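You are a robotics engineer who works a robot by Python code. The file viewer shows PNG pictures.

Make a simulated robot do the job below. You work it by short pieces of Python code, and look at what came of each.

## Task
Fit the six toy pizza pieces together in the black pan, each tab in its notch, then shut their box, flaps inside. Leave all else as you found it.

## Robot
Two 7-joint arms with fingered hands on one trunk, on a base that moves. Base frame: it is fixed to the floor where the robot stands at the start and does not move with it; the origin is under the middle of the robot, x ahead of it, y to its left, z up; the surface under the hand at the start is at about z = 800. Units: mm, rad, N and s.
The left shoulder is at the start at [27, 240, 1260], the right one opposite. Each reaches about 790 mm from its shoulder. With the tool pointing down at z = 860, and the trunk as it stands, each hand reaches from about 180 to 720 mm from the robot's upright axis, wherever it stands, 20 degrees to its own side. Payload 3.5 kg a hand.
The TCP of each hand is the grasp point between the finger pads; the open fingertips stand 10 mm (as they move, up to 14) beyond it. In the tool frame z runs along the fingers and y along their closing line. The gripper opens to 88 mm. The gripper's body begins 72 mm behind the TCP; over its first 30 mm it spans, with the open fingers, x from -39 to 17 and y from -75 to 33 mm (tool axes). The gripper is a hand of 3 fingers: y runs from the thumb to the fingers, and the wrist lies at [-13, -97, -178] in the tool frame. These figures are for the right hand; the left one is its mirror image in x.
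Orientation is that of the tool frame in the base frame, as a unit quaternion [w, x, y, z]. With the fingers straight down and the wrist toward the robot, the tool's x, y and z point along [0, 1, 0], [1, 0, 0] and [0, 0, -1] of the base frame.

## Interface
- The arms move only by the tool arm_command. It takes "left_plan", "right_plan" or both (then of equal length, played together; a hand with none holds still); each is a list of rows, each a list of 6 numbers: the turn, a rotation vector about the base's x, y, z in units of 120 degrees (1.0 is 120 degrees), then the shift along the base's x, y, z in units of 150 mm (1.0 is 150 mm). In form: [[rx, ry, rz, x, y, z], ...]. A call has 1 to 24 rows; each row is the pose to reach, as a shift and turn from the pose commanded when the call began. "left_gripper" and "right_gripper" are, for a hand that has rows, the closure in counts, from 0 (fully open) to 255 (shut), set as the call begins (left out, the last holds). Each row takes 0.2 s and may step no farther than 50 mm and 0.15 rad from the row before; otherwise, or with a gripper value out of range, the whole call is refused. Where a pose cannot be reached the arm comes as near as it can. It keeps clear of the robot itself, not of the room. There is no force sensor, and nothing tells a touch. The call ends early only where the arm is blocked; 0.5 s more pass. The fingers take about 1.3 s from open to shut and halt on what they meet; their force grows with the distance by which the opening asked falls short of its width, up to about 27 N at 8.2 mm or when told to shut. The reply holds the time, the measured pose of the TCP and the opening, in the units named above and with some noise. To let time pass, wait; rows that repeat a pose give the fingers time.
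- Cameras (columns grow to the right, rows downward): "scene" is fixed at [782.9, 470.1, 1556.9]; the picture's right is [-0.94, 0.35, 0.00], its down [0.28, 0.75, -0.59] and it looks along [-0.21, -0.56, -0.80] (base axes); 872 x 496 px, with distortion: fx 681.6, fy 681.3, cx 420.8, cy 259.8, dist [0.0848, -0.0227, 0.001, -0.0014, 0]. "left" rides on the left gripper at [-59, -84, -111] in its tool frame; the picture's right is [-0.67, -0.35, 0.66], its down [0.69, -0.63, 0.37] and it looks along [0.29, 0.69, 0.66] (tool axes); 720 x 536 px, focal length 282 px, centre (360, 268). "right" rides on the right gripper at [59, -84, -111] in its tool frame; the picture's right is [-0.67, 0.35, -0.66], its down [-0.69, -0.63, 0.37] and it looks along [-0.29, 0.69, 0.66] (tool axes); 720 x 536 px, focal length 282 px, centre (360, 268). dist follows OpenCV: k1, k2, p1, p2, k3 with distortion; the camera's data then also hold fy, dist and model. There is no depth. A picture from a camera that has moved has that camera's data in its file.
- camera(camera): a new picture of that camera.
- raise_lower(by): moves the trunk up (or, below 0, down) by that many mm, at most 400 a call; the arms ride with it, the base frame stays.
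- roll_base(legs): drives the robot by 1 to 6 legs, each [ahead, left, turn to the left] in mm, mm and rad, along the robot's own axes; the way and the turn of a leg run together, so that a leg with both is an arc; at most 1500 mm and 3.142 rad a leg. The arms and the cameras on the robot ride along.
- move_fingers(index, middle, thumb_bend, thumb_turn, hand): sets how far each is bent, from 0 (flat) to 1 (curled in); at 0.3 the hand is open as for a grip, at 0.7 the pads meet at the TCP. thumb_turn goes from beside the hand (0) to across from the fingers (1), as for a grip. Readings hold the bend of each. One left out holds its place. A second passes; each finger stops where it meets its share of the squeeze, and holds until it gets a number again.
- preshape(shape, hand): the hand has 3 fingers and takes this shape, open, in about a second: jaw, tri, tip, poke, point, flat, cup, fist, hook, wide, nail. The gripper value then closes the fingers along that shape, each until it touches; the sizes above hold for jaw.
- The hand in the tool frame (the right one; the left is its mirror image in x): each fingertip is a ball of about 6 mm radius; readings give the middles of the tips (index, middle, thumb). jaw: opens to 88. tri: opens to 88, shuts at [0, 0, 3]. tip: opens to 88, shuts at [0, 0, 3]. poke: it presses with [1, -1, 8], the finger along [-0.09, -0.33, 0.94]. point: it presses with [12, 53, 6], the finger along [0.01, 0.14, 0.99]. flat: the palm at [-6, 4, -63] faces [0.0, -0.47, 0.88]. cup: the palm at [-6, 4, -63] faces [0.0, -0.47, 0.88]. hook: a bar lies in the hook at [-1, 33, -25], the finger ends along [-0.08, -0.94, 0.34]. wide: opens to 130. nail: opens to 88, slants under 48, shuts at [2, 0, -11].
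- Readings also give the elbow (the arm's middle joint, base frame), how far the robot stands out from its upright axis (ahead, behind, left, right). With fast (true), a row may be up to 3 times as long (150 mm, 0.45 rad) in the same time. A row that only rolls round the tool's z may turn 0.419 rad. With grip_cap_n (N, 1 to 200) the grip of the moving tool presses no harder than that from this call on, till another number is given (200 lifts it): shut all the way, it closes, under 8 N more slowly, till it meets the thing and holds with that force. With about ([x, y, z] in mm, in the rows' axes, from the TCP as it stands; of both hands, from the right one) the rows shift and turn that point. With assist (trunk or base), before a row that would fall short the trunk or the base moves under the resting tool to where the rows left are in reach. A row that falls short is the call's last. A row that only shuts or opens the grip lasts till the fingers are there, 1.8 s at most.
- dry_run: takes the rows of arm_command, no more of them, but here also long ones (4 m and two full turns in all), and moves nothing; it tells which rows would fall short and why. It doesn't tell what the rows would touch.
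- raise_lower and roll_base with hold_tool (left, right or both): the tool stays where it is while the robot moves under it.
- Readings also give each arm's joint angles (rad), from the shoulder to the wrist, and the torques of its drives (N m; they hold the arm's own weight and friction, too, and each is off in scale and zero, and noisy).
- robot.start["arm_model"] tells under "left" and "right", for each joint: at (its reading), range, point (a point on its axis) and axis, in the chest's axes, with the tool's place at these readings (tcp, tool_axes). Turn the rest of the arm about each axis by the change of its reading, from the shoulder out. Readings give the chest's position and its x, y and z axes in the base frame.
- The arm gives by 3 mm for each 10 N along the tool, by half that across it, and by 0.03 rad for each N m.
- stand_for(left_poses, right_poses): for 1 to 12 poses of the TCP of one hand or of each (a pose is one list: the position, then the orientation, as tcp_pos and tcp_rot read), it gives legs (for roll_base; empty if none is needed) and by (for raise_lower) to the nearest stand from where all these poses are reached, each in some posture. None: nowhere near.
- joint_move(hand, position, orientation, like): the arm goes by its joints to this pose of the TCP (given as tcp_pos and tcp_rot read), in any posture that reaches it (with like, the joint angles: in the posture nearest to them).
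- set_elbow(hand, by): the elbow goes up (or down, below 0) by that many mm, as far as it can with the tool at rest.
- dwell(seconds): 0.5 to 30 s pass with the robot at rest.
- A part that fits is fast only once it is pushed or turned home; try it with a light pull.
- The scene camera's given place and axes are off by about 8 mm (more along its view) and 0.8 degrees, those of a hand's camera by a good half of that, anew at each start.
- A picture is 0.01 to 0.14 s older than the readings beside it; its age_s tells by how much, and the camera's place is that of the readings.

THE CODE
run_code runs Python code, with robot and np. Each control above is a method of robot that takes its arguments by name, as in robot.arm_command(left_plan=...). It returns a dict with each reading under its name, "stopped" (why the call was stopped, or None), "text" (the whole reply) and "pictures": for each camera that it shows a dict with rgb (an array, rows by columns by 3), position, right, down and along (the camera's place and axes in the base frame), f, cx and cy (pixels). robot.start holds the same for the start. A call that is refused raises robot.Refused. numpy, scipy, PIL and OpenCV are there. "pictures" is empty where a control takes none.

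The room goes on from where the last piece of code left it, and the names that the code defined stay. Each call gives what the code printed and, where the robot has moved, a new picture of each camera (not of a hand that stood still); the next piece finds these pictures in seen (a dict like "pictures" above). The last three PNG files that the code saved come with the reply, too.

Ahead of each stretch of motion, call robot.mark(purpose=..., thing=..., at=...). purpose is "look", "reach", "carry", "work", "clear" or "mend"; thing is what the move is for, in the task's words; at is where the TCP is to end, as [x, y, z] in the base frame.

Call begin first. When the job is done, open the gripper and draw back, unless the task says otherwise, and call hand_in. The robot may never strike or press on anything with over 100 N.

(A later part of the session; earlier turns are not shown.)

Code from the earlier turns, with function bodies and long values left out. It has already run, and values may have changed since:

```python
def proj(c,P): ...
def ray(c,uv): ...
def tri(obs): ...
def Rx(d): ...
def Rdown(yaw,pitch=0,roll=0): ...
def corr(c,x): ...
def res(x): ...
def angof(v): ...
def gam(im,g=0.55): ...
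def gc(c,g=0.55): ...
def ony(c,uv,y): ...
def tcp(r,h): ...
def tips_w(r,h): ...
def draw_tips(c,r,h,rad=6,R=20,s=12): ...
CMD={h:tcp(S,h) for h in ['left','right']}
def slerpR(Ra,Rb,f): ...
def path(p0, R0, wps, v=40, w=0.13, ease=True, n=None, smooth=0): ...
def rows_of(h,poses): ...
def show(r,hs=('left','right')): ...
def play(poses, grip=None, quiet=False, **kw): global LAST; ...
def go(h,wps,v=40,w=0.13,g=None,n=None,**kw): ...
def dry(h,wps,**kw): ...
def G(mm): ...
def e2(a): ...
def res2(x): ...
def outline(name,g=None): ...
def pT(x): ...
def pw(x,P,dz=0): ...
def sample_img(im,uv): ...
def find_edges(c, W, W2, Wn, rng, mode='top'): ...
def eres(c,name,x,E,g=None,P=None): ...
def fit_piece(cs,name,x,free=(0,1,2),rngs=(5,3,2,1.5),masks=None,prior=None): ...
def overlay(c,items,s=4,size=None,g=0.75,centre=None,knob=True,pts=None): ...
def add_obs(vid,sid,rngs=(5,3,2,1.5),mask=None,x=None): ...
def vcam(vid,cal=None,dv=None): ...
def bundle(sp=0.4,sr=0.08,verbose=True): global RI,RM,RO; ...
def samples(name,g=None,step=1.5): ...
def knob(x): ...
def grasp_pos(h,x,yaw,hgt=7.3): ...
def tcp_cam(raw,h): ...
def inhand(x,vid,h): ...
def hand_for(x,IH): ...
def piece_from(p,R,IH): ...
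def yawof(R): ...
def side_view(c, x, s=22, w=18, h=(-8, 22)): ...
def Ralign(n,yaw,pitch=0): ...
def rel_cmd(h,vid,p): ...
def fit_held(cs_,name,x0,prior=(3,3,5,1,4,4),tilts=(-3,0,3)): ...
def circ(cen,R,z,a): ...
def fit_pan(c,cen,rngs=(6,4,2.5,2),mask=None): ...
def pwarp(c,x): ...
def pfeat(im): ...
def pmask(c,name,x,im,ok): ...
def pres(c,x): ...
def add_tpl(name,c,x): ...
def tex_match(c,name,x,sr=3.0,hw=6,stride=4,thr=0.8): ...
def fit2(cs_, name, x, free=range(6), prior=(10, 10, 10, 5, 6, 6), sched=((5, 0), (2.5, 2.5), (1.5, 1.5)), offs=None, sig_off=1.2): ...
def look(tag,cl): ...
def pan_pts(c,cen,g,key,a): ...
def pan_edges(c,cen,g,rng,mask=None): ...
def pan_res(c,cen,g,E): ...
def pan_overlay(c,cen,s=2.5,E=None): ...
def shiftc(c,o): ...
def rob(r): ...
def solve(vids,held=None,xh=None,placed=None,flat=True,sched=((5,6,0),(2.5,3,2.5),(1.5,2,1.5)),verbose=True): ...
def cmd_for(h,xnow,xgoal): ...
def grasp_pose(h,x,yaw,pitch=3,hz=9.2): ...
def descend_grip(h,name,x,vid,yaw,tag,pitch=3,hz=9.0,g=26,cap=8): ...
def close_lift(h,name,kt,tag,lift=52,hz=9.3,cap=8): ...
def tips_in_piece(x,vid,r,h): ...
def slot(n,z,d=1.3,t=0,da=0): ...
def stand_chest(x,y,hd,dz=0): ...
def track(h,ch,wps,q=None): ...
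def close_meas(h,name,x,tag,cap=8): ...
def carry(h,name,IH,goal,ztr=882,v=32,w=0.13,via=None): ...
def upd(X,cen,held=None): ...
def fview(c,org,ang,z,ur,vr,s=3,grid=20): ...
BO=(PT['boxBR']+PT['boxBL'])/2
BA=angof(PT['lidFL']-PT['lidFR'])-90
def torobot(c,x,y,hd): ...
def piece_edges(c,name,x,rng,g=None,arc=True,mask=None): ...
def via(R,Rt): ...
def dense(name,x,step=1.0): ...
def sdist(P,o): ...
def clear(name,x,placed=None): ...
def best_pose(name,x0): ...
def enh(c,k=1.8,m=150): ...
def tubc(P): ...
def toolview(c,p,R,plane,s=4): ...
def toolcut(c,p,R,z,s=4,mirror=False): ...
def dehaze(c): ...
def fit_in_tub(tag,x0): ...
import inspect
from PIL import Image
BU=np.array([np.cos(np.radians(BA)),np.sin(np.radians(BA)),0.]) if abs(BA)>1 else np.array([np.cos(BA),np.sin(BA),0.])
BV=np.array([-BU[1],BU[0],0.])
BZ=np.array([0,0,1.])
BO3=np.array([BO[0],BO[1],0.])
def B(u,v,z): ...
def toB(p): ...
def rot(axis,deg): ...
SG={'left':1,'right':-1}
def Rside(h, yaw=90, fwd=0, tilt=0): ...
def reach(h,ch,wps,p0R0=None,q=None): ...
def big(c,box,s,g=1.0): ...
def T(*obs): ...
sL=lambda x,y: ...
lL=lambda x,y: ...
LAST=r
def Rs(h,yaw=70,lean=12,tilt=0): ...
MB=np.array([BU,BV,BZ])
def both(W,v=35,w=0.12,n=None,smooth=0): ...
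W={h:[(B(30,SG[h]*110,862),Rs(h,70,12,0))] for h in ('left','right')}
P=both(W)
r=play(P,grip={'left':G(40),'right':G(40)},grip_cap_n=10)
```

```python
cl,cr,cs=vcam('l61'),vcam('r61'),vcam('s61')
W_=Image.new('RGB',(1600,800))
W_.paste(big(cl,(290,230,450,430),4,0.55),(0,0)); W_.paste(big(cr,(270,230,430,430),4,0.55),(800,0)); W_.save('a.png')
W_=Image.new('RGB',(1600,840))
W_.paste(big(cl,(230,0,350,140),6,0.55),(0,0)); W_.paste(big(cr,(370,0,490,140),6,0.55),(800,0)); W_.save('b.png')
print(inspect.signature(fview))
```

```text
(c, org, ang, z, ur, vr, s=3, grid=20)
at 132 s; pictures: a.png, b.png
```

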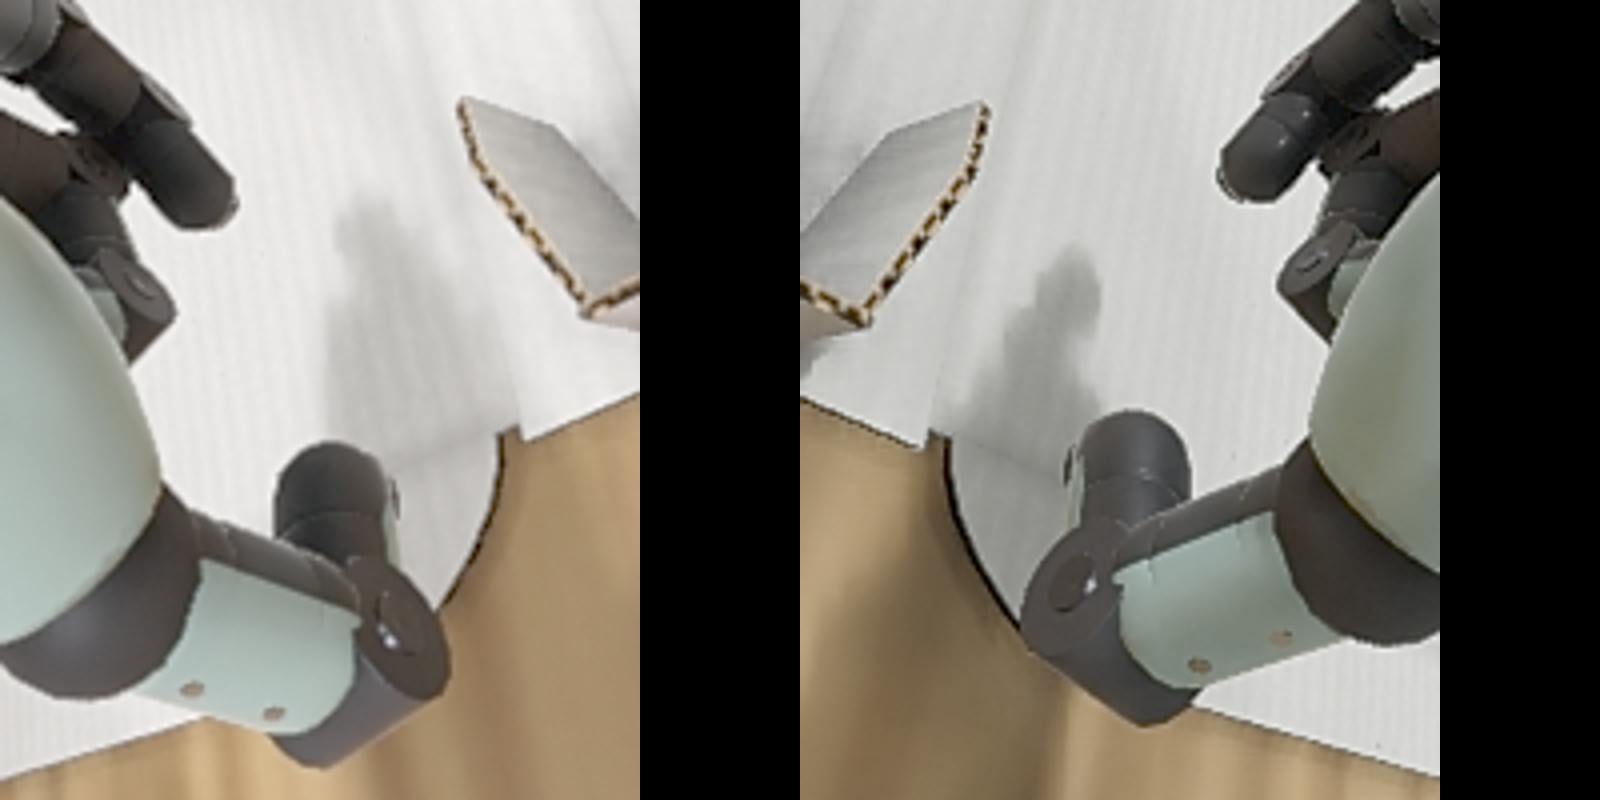

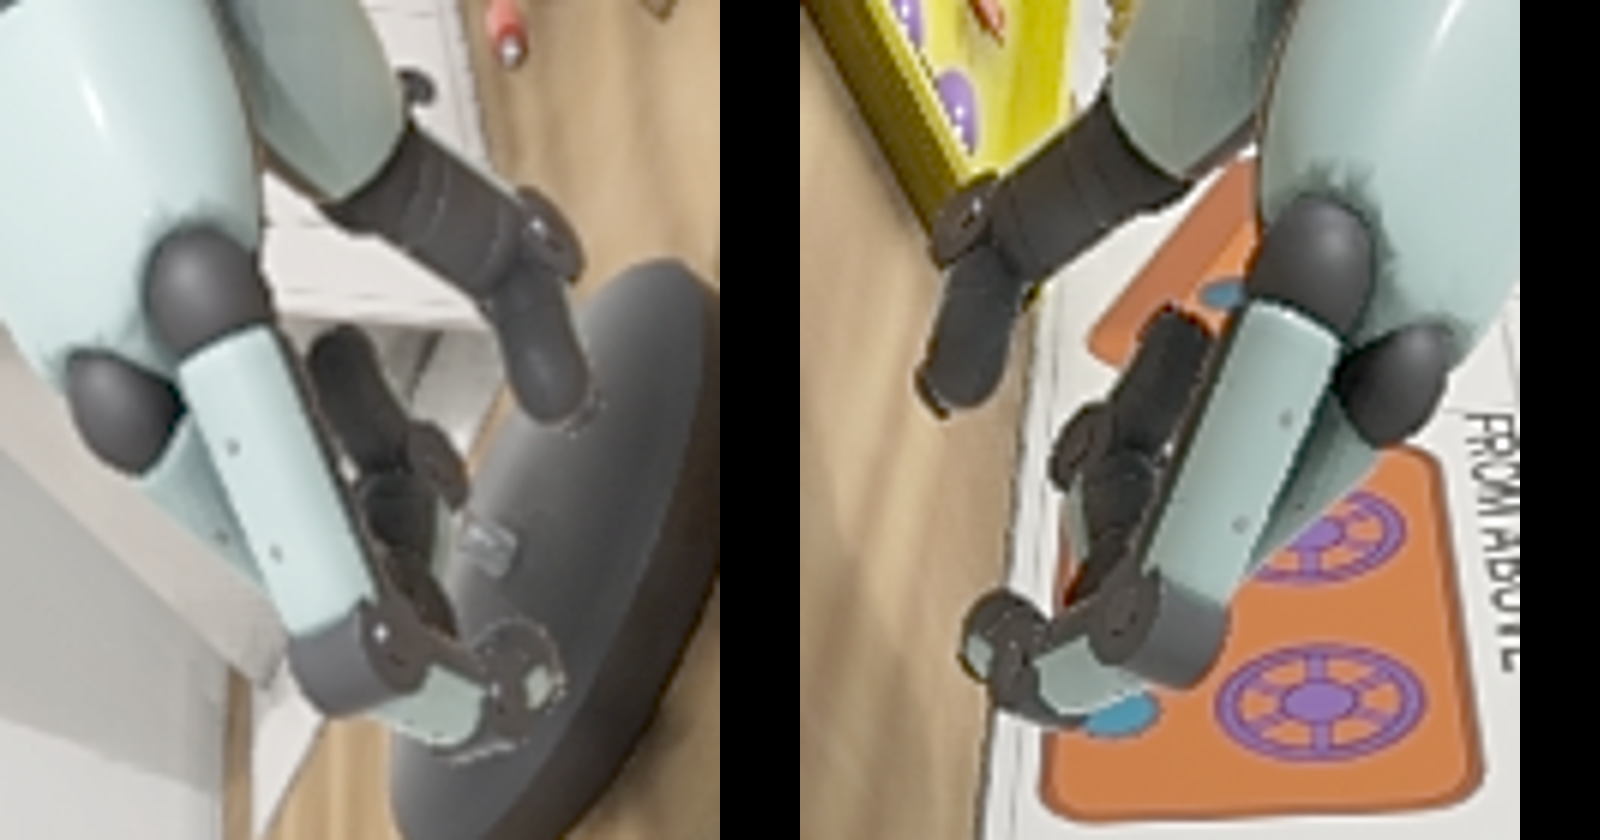

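```python
def onplane(c,uv,p0,n):
    d=ray(c,uv); d=np.asarray(d[1] if isinstance(d,tuple) else d).ravel(); o=np.asarray(c['position'],float)
    return o+d*((p0-o)@n)/(d@n)
def toolpt(c,uv,r,h,x=0):
    p,R=tcp(r,h); P=onplane(c,uv,p+R[:,0]*x,R[:,0]); return (R.T@(P-p)).round(1)
r=LAST
bR=lambda x,y:(370+(x-800)/6-0.42,y/6-0.42); bL=lambda x,y:(230+x/6-0.42,y/6-0.42)
for nm,xy in [('ball',(962,375)),('nail tip',(945,417)),('nail root',(917,375)),('joint',(985,240))]:
    print('L',nm,toolpt(cr,bR(*xy),r,'left'))
for nm,xy in [('ball',(550,385)),('nail tip',(570,435)),('nail root',(603,395)),('joint',(520,250))]:
    print('R',nm,toolpt(cl,bL(*xy),r,'right'))
aL=lambda x,y:(290+x/4-0.375,230+y/4-0.375)
for nm,xy in [('ball',(330,495)),('joint',(355,675)),('mid',(90,620)),('idx ball',(195,190))]:
    print('own L',nm,toolpt(cl,aL(*xy),r,'left'))
# side view of the left fingers, rectified into the tool's y-z plane
import cv2
def toolview(c,r,h,x=0,yr=(-70,60),zr=(-70,15),s=8,g=0.55):
    p,R=tcp(r,h)
    ys=np.arange(yr[0],yr[1],1/s); zs=np.arange(zr[0],zr[1],1/s)
    Y,Z=np.meshgrid(ys,zs)
    Pw=p+np.stack([np.full(Y.size,x),Y.ravel(),Z.ravel()],1)@R.T
    uv=np.asarray(proj(c,Pw)).reshape(-1,2).astype(np.float32)
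    a=(np.asarray(c['rgb']).astype(np.float32)/255)**g*255
    im=cv2.remap(a.astype(np.uint8),uv[:,0].reshape(Y.shape),uv[:,1].reshape(Y.shape),cv2.INTER_CUBIC)
    for y in range(int(np.ceil(yr[0]/10))*10,yr[1],10):
        for z in range(int(np.ceil(zr[0]/10))*10,zr[1],10):
            cv2.circle(im,(int((y-yr[0])*s),int((z-zr[0])*s)),2,(255,0,0) if (y==0 or z==0) else (0,0,255),-1)
    for t in r[h+'_fingertips']:
        cv2.circle(im,(int((t[1]-yr[0])*s),int((t[2]-zr[0])*s)),6*s,(0,255,0),1)
    return im
Image.fromarray(toolview(cl,r,'left')).save('a.png')
Image.fromarray(toolview(cr,r,'left')).save('b.png')
```

```text
L ball [  0.  -28.   -8.9]
L nail tip [ -0.  -23.8  -4.6]
L nail root [  0.  -36.8  -0.3]
L joint [ -0.  -47.3 -16.6]
R ball [  0.  -25.3 -11.7]
R nail tip [  0.  -20.2  -6.9]
R nail root [  0.  -33.7  -1.4]
R joint [  0.  -43.1 -20.4]
own L ball [ -0.  -22.7 -10.9]
own L joint [ -0.  -44.1 -20.4]
own L mid [ -0.  -41.6 -51.3]
own L idx ball [-0.  29.1 -9.9]
at 132 s; pictures: a.png, b.png
```

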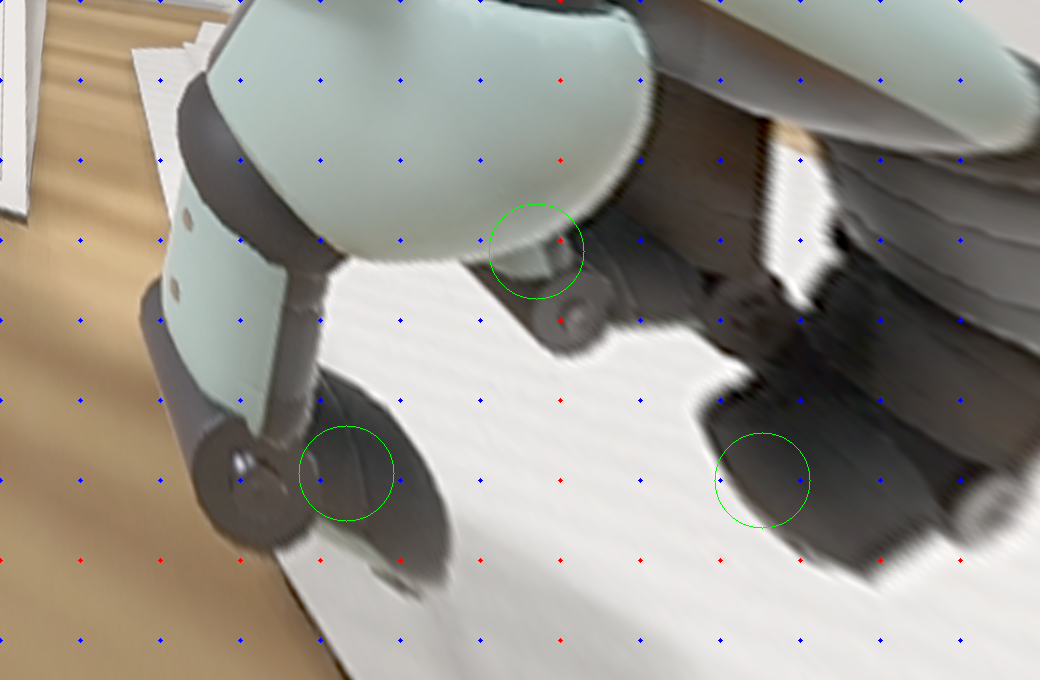

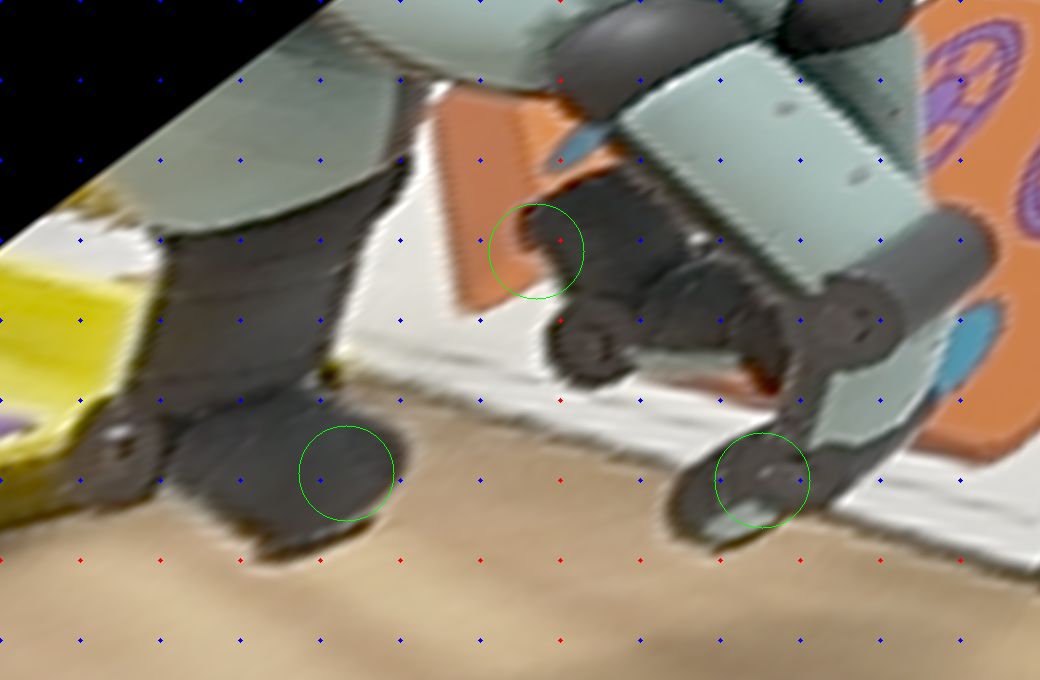

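```python
p,R=tcp(LAST,'left'); Pk,res=tri([(cl,(325,301.7)),(cr,(415.8,75))]); print('middle knuckle (left tool)',(R.T@(Pk-p)).round(1),res)
def drawB(c,lines,box,s,g=0.7,col=(255,0,0)):
    im=np.array(big(c,box,s,g))
    for L in lines:
        L=np.array(L,float); pts=[]
        for a,b in zip(L[:-1],L[1:]):
            for t in np.linspace(0,1,12): pts.append(B(*(a+(b-a)*t)))
        uv=np.asarray(proj(c,np.array(pts))).reshape(-1,2)
        q=((uv-np.array(box[:2])+0.5)*s-0.5)
        for x,y in q:
            if -50<x<5000 and -50<y<5000: cv2.circle(im,(int(round(x)),int(round(y))),1,col,-1)
    return Image.fromarray(im)
def boxlines():
    L=[]
    for s in (1,-1):
        L.append([(-238,s*115,842),(-1,s*115,842)])
        L.append([(-238,s*116.5,801),(0,s*116.5,801)])
        L.append([(4,s*116,804),(44,s*116,804)])
        L.append([(80,s*141.5,804),(254,s*141.5,804)])
        L.append([(48,s*110.5,804),(272,s*110.5,804)])
        L.append([(79-31*np.cos(a),s*(110.5+31*np.sin(a)),804) for a in np.linspace(0,np.pi/2,4)])
    return L
drawB(cl,boxlines(),(230,100,620,450),3).save('a.png')
drawB(cr,boxlines(),(100,100,490,450),3).save('b.png')
```

```text
middle knuckle (left tool) [  1.3   4.1 -26.9] [array([ 2.2, -0.2]), array([1.2, 0. ])]
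at 132 s; pictures: a.png, b.png
```

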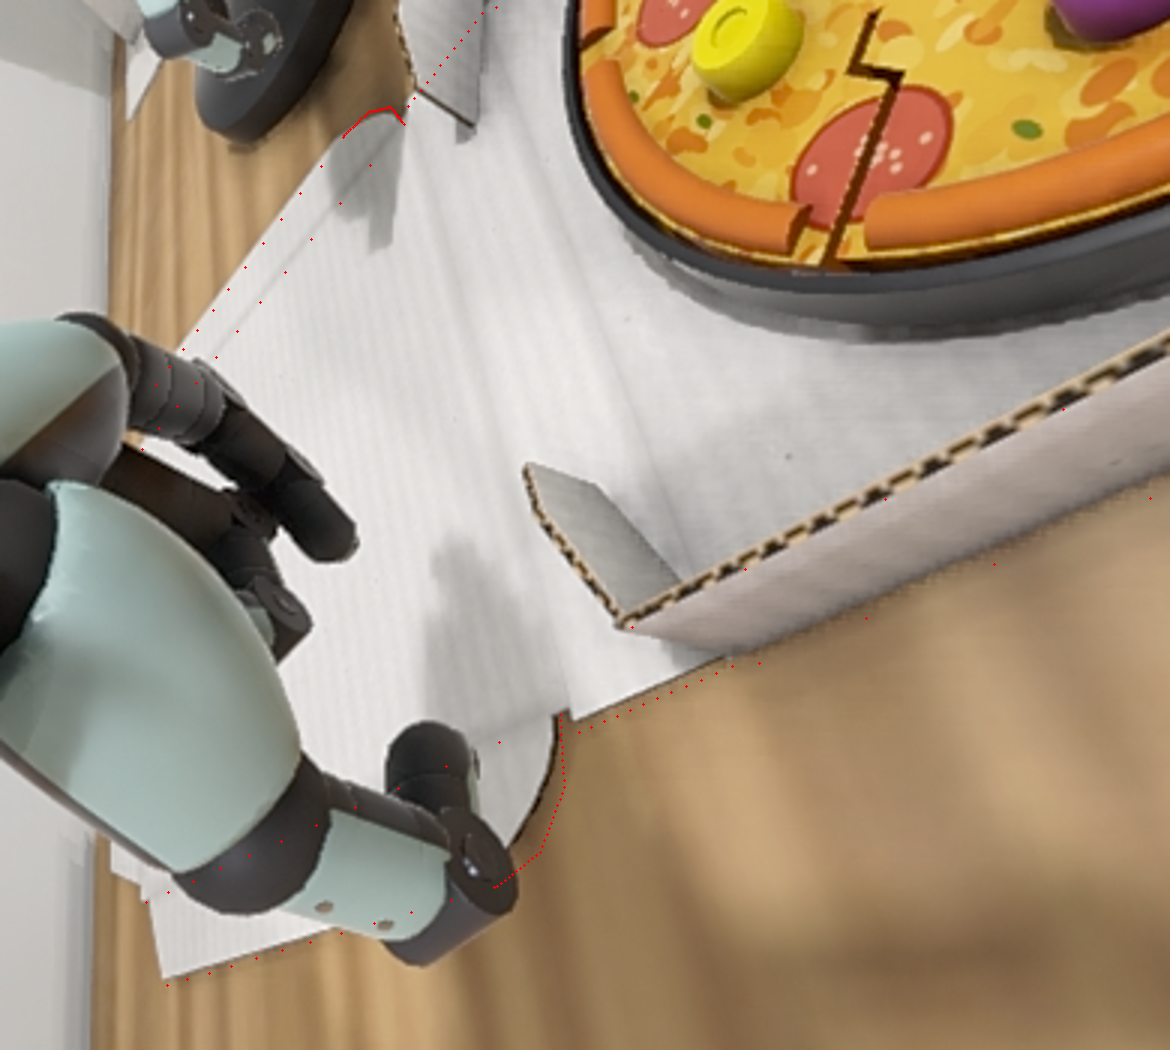

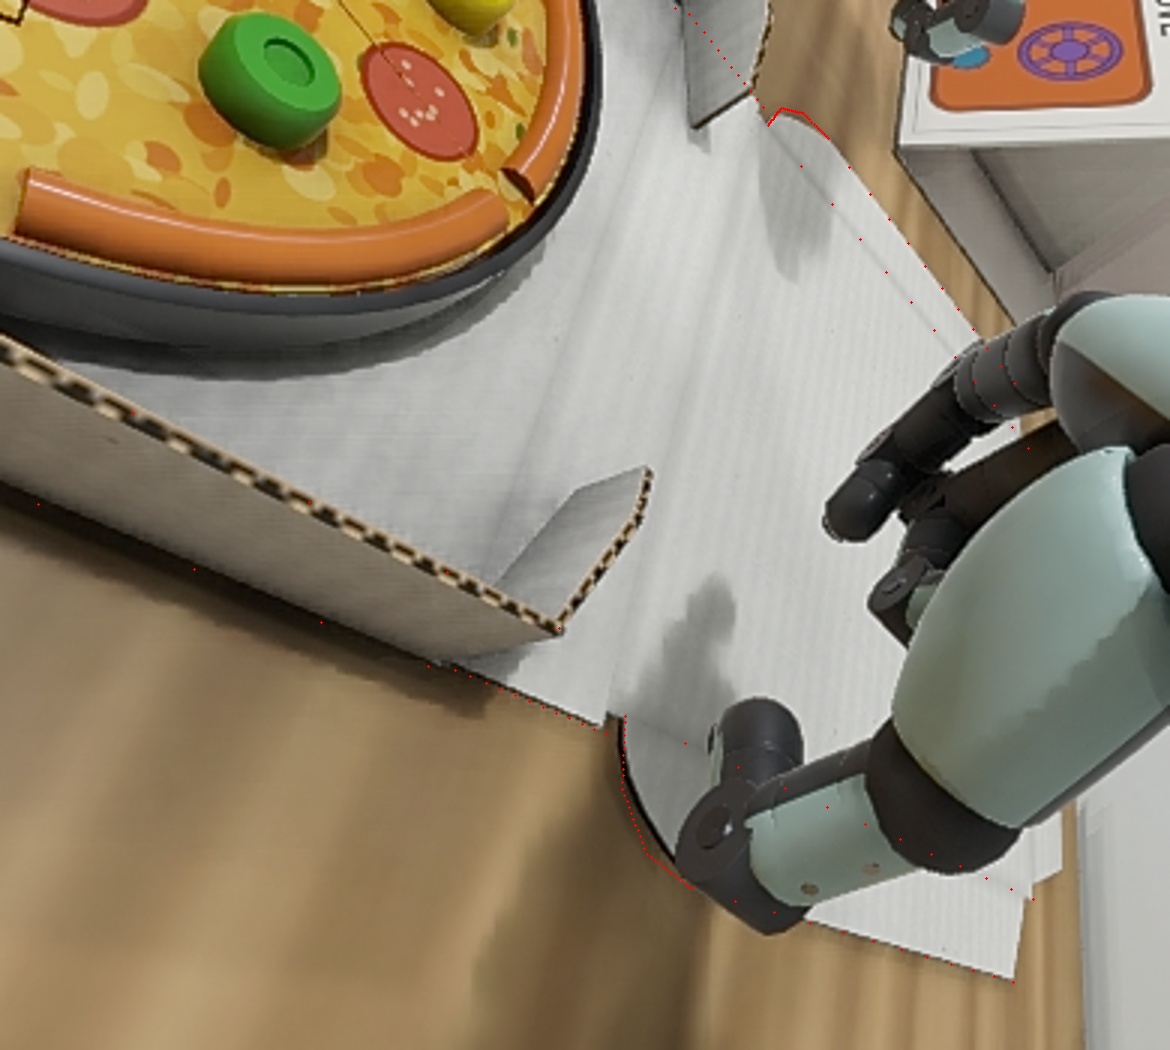

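```python
HS=('left','right')
ERR={h:tcp(LAST,h)[0]-CMD[h][0] for h in HS}
def pose_for(h,tp,uvz,R): return (B(uvz[0],SG[h]*uvz[1],uvz[2])-R@np.asarray(tp,float)-ERR[h],R)
IDX={'left':np.array([-0.6,25.6,-10.0]),'right':np.array([0.6,26.2,-10.0])}
THB={'left':np.array([-0.2,-27.0,-11.0]),'right':np.array([0.2,-27.2,-11.0])}
W={h:[pose_for(h,IDX[h],(29,86,836),Rs(h)),pose_for(h,IDX[h],(18,86,833),Rs(h))] for h in HS}
P1=both(W,n=4)
P={h:P1[h]+path(*P1[h][-1],[pose_for(h,IDX[h],(-12.5,86,833),Rs(h))],n=4) for h in HS}
for h in P: print(h,[toB(p+R@IDX[h]+ERR[h]).round().tolist() for p,R in P[h]])
robot.mark(purpose='work',thing='box: tuck the rear ears in',at=P['left'][-1][0].round().tolist())
r=play(P)
cs=look('62',['left','right','scene'])
for h in HS: print(h,toB(tcp(r,h)[0]).round(1),[toB(t).round(1).tolist() for t in tips_w(r,h)])
```

```text
left [[33.0, 87.0, 865.0], [31.0, 86.0, 848.0], [25.0, 86.0, 835.0], [18.0, 86.0, 833.0], [12.0, 86.0, 833.0], [2.0, 86.0, 833.0], [-8.0, 86.0, 833.0], [-12.0, 86.0, 833.0]]
right [[33.0, -83.0, 865.0], [31.0, -85.0, 848.0], [25.0, -86.0, 835.0], [18.0, -86.0, 833.0], [12.0, -86.0, 833.0], [2.0, -86.0, 833.0], [-8.0, -86.0, 833.0], [-12.0, -86.0, 833.0]]
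t 133.9 stopped None
left [655.  143.1 822.9] err [0.03 3.27 1.76] [-0.   -0.1  -0.09] open 40.3 tips [[-1.0, 26.1, -10.3], [7.4, -3.0, -38.6], [-2.5, -25.3, -11.0]] q [0.78, 0.71, -1.145, 1.482, 1.253, -0.709, -0.244] tq [7.73, 6.33, 6.63, 2.12, -0.11, 0.15, 0.0] elbow [468.6, 465.7, 1097.6]
right [613.5 -77.8 820.4] err [ 1.17  0.76 -1.04] [ 0.09 -0.05  0.14] open 41.3 tips [[0.4, 26.3, -10.0], [-8.6, -3.7, -40.0], [0.6, -27.4, -11.2]] q [0.555, 0.565, -0.761, 1.473, 1.223, -0.979, -0.405] tq [10.28, 5.07, 2.64, 2.93, 0.16, 0.16, 0.08] elbow [285.7, -270.5, 1043.3]
left [-17.7 112.2 822.9] [[-11.7, 86.6, 832.8], [-19.5, 114.7, 862.2], [-30.7, 134.4, 833.1]]
right [ -16.1 -112.6  820.4] [[-9.5, -87.0, 830.1], [-17.3, -116.1, 861.3], [-28.2, -137.4, 831.2]]
at 134 s; pictures: scene, right, left
```

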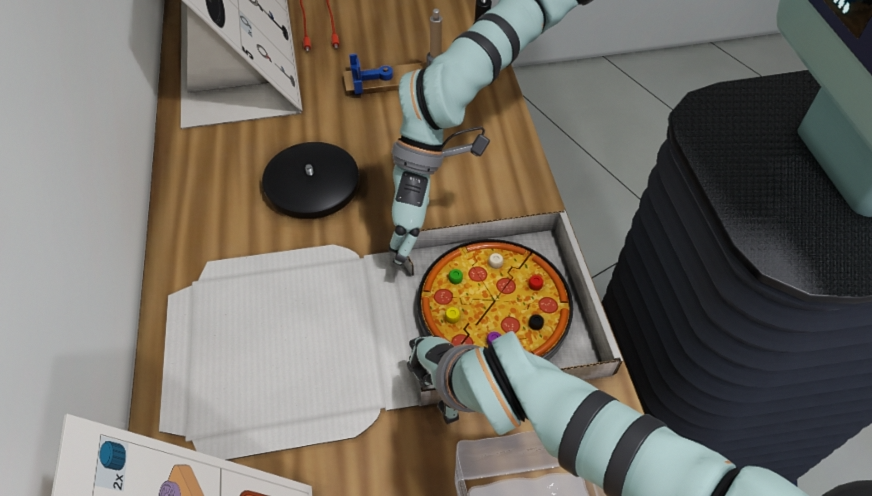

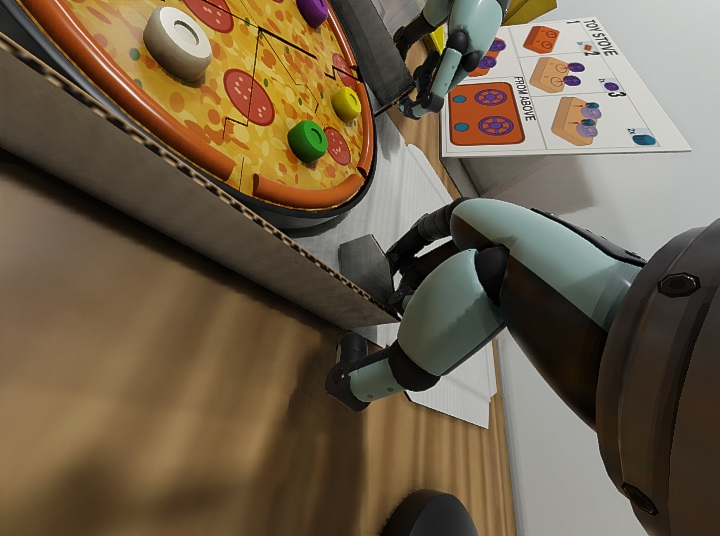

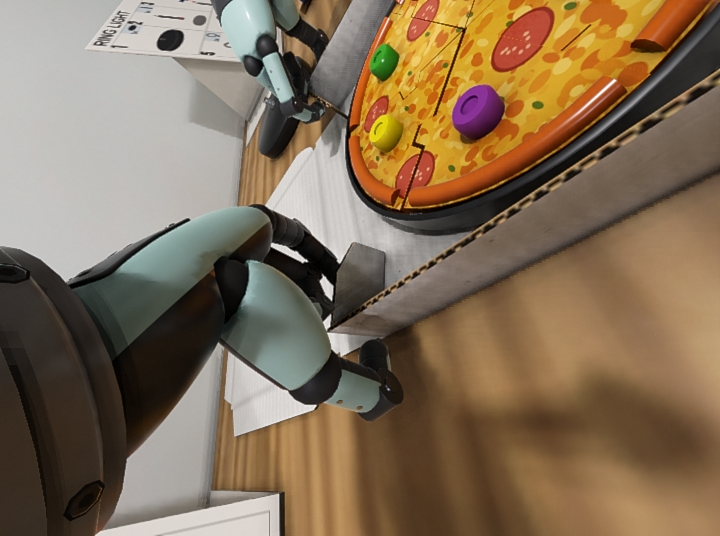

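```python
cl,cr,cs=vcam('l62'),vcam('r62'),vcam('s62')
x=fview(cs,BO,BA,804,(-280,320),(-170,170),s=2.5); print(type(x))
(x if isinstance(x,Image.Image) else Image.fromarray(x)).save('a.png')
W_=Image.new('RGB',(1600,800))
W_.paste(big(cl,(290,220,420,350),6,0.55),(0,0)); W_.paste(big(cr,(300,220,430,350),6,0.55),(800,0)); W_.save('b.png')
W_=Image.new('RGB',(1600,800))
W_.paste(big(cl,(270,50,370,150),8,0.55),(0,0)); W_.paste(big(cr,(350,40,450,140),8,0.55),(800,0)); W_.save('c.png')
```

```text
<class 'numpy.ndarray'>
at 134 s; pictures: a.png, b.png, c.png
```

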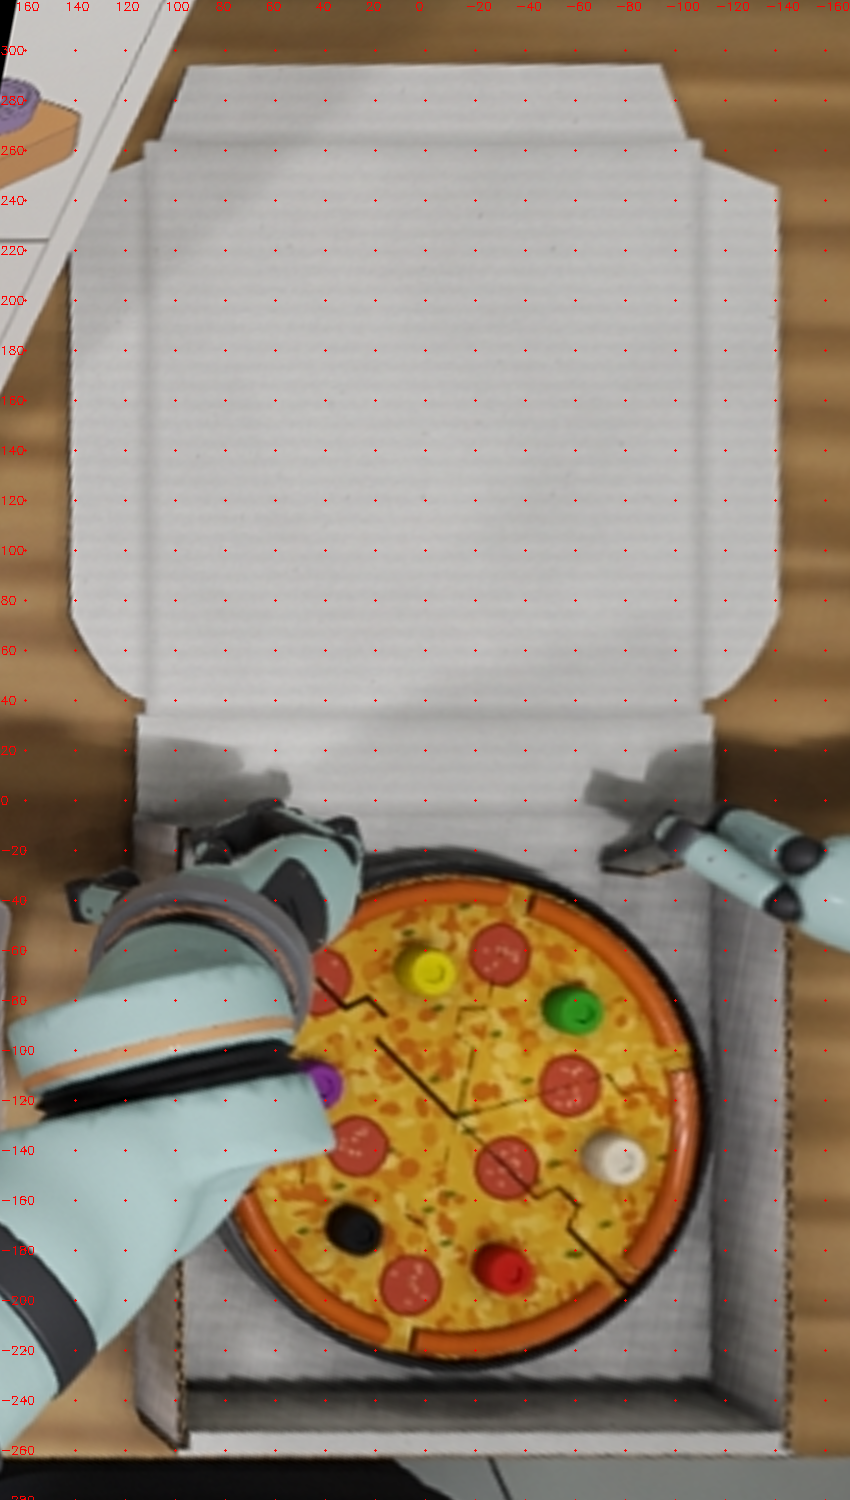

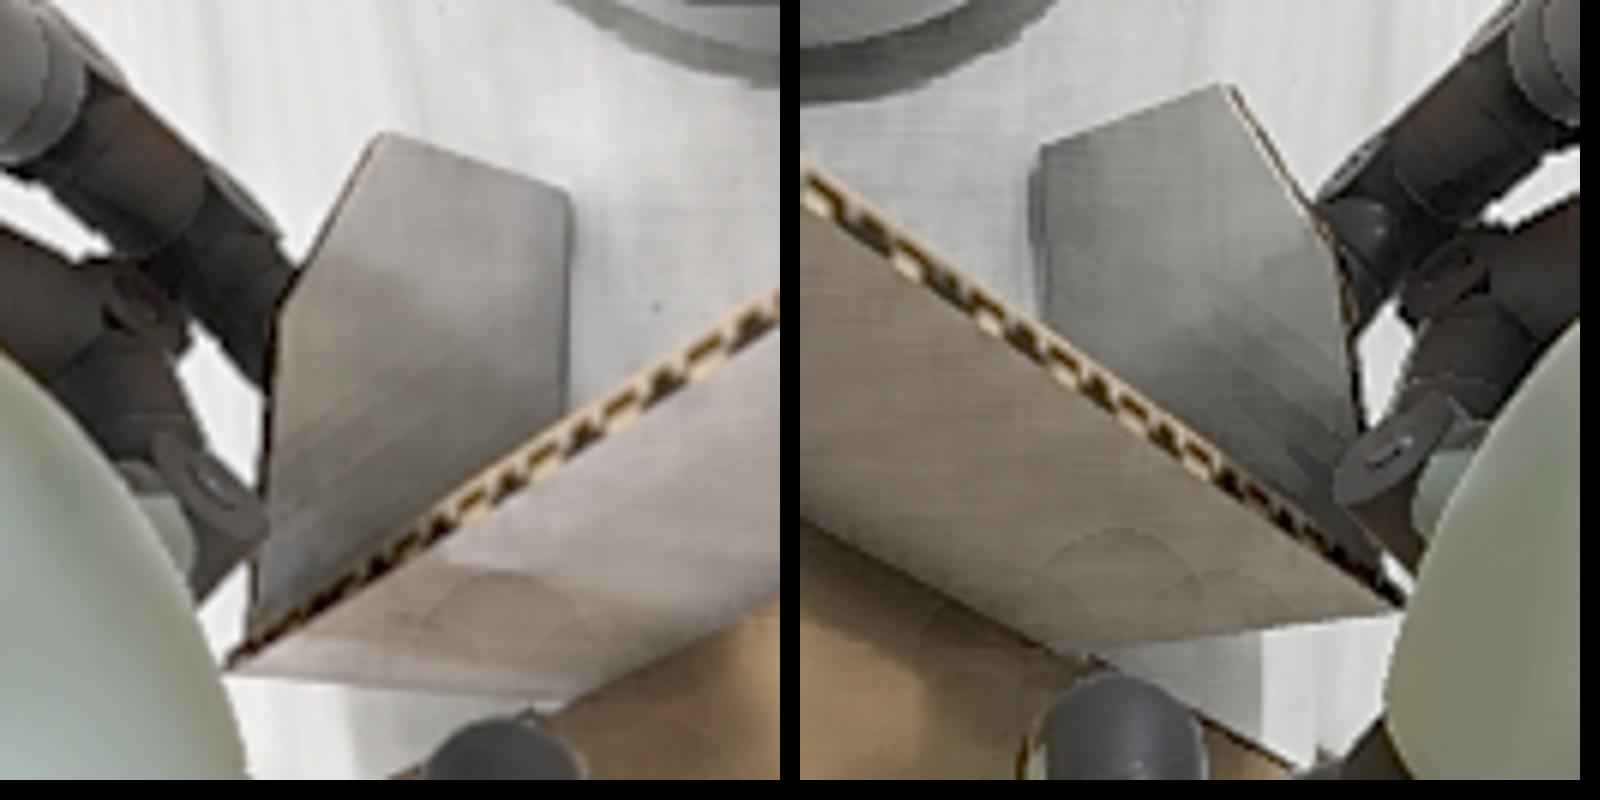

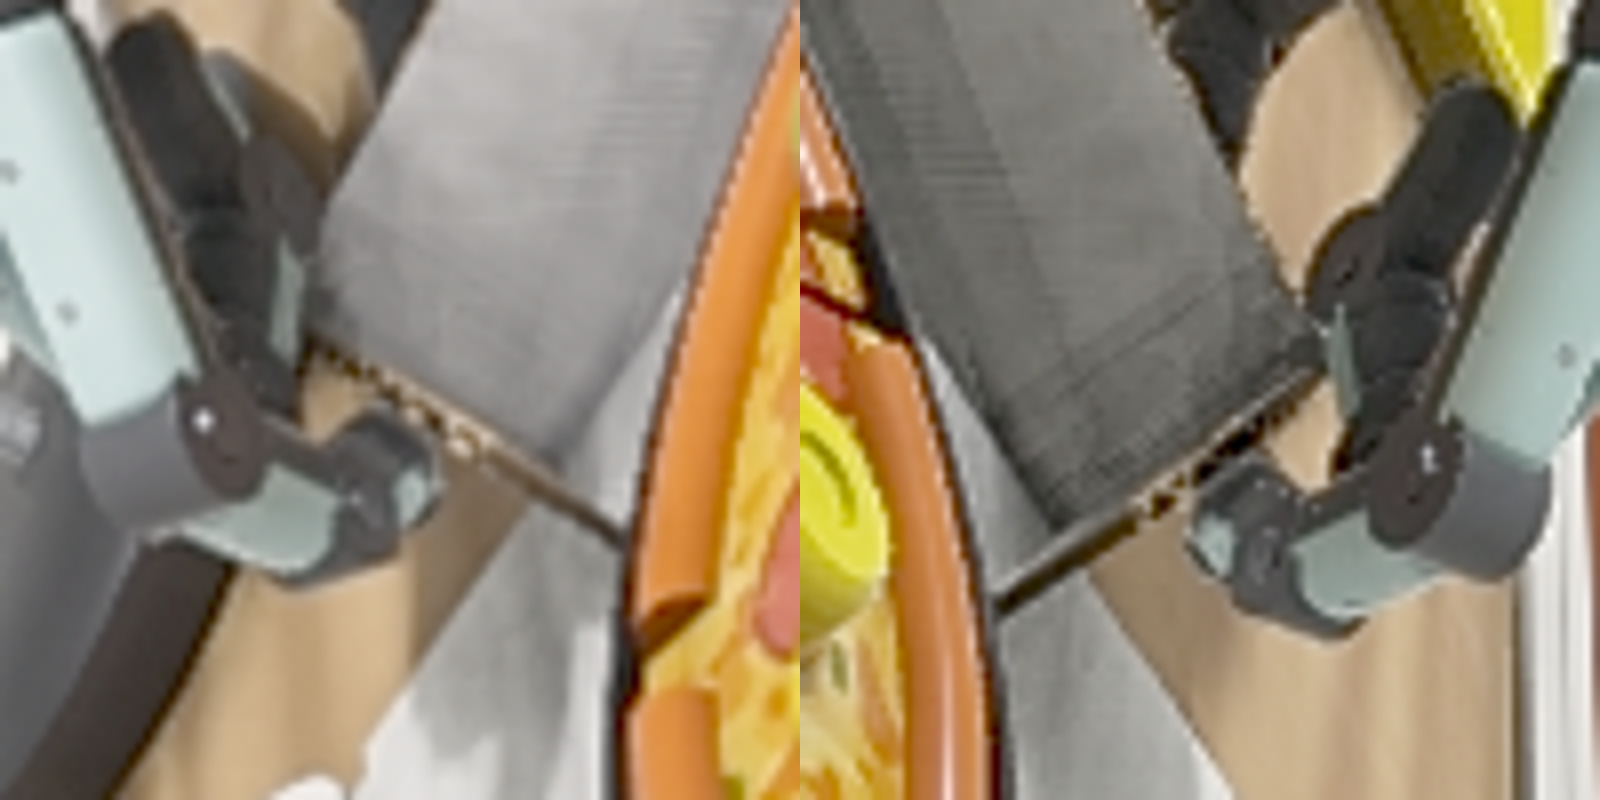

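```python
from scipy.ndimage import map_coordinates
def sample(c,Pw):
    uv=np.asarray(proj(c,np.asarray(Pw))).reshape(-1,2); a=np.asarray(c['rgb']).astype(float)
    return np.stack([map_coordinates(a[...,k],[uv[:,1],uv[:,0]],order=1) for k in range(3)],1)
def edge(c,p0,d,along,z,half=12,L=20):
    ts=np.arange(-half,half+.01,0.25); pr=np.zeros(len(ts))
    for s in np.linspace(-L/2,L/2,9):
        pr+=sample(c,[B(p0[0]+d[0]*t+along[0]*s,p0[1]+d[1]*t+along[1]*s,z) for t in ts])[:,2]
    lo,hi=np.median(pr[-12:]),np.median(pr[:12]); m=(lo+hi)/2
    i=np.where((pr[:-1]-m)*(pr[1:]-m)<=0)[0]
    return float(ts[i[0]]) if len(i) else None
def flatpose(c):
    return dict(front=[302+edge(c,(302,v),(1,0),(0,1),804,half=16) for v in (70,-70)],
      left=[141.5+edge(c,(u,141.5),(0,1),(1,0),804) for u in (110,190)],right=[141.5+edge(c,(u,-141.5),(0,-1),(1,0),804) for u in (110,190)])
print(flatpose(vcam('s60'))); print(flatpose(vcam('s62')))
BO_orig=BO3.copy()
BO3=BO3-8.5*BU; BO=np.array([BO3[0],BO3[1],840.76])
print(flatpose(vcam('s62')))
for h in HS:
    print(dry(h,[pose_for(h,IDX[h],(30,86,835),Rs(h)),pose_for(h,IDX[h],(100,104,835),Rs(h))]))
```

```text
{'front': [302.25, 302.25], 'left': [141.25, 141.5], 'right': [141.5, 141.25]}
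{'front': [294.0, 294.25], 'left': [141.5, 141.5], 'right': [141.5, 141.0]}
{'front': [302.5, 302.75], 'left': [141.5, 141.5], 'right': [141.25, 141.25]}
every row is in reach
left fingertips at the last pose, as now bent (base frame): [[761.0, 113.0, 834.0], [759.0, 142.0, 864.0], [752.0, 164.0, 835.0]]
every row is in reach
right fingertips at the last pose, as now bent (base frame): [[721.0, -91.0, 833.0], [707.0, -118.0, 864.0], [693.0, -136.0, 834.0]]
at 134 s; pictures: scene
```

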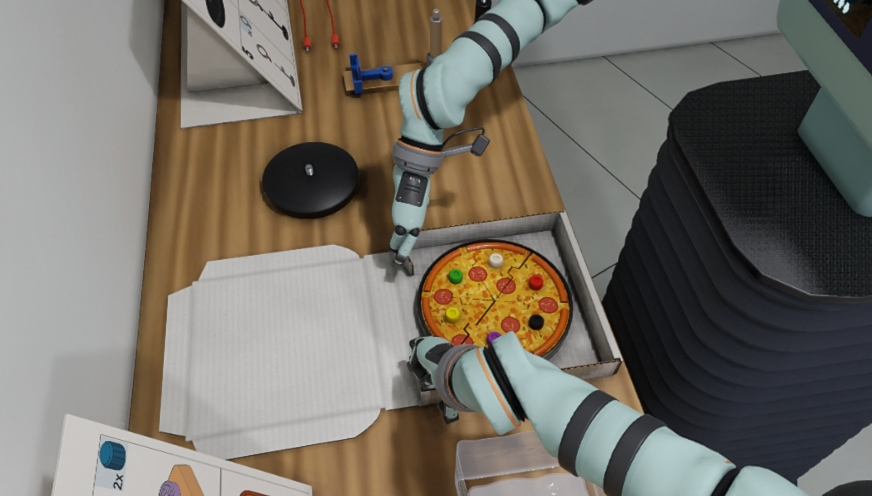

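```python
BO3=BO3+0.4*BU; BO=np.array([BO3[0],BO3[1],840.76])
robot.mark(purpose='reach',thing='box: side flaps of the lid',at=B(110,128,812).round().tolist())
P=both({h:[pose_for(h,IDX[h],(10,86,838),Rs(h)),pose_for(h,IDX[h],(50,93,838),Rs(h))] for h in HS},n=3)
r=play(P)
cs=look('63',['left','right','scene'])
for h in HS: print(h,toB(tcp(r,h)[0]).round(1),[toB(t).round(1).tolist() for t in tips_w(r,h)])
cl,cr,cs=vcam('l63'),vcam('r63'),vcam('s63')
print(flatpose(cs))
Image.fromarray(fview(cl,BO,BA,840,(-50,50),(50,130),s=8,grid=10)).save('a.png')
Image.fromarray(fview(cr,BO,BA,840,(-50,50),(-130,-50),s=8,grid=10)).save('b.png')
```

```text
t 135.1 stopped None
left [709.6 137.9 827.7] err [-0.1   1.6   1.56] [-0.01  0.14 -0.21] open 40.4 tips [[-1.0, 26.1, -10.3], [7.4, -3.0, -38.6], [0.3, -25.9, -12.6]] q [0.876, 0.625, -1.131, 1.218, 1.518, -0.707, -0.527] tq [8.59, 7.01, 6.37, 2.32, 0.0, 0.26, 0.01] elbow [488.4, 431.4, 1105.6]
right [664.3 -93.8 825.8] err [-0.09  2.03 -0.64] [ 0.3  -0.11  0.28] open 41.4 tips [[0.7, 25.4, -10.6], [-8.6, -3.7, -40.0], [0.6, -27.4, -11.2]] q [0.691, 0.503, -0.744, 1.213, 1.375, -0.967, -0.59] tq [11.38, 6.26, 2.57, 3.28, 0.09, 0.33, 0.15] elbow [325.3, -253.2, 1059.7]
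left [ 45.  117.5 827.7] [[50.9, 91.9, 837.6], [43.4, 120.1, 867.0], [34.1, 141.1, 840.1]]
right [  44.9 -118.6  825.8] [[50.7, -93.7, 836.2], [43.7, -122.3, 866.7], [32.9, -143.4, 836.5]]
{'front': [302.25, 302.25], 'left': [141.5, 141.5], 'right': [141.25, 141.25]}
at 135 s; pictures: scene, right, left, a.png, b.png
```

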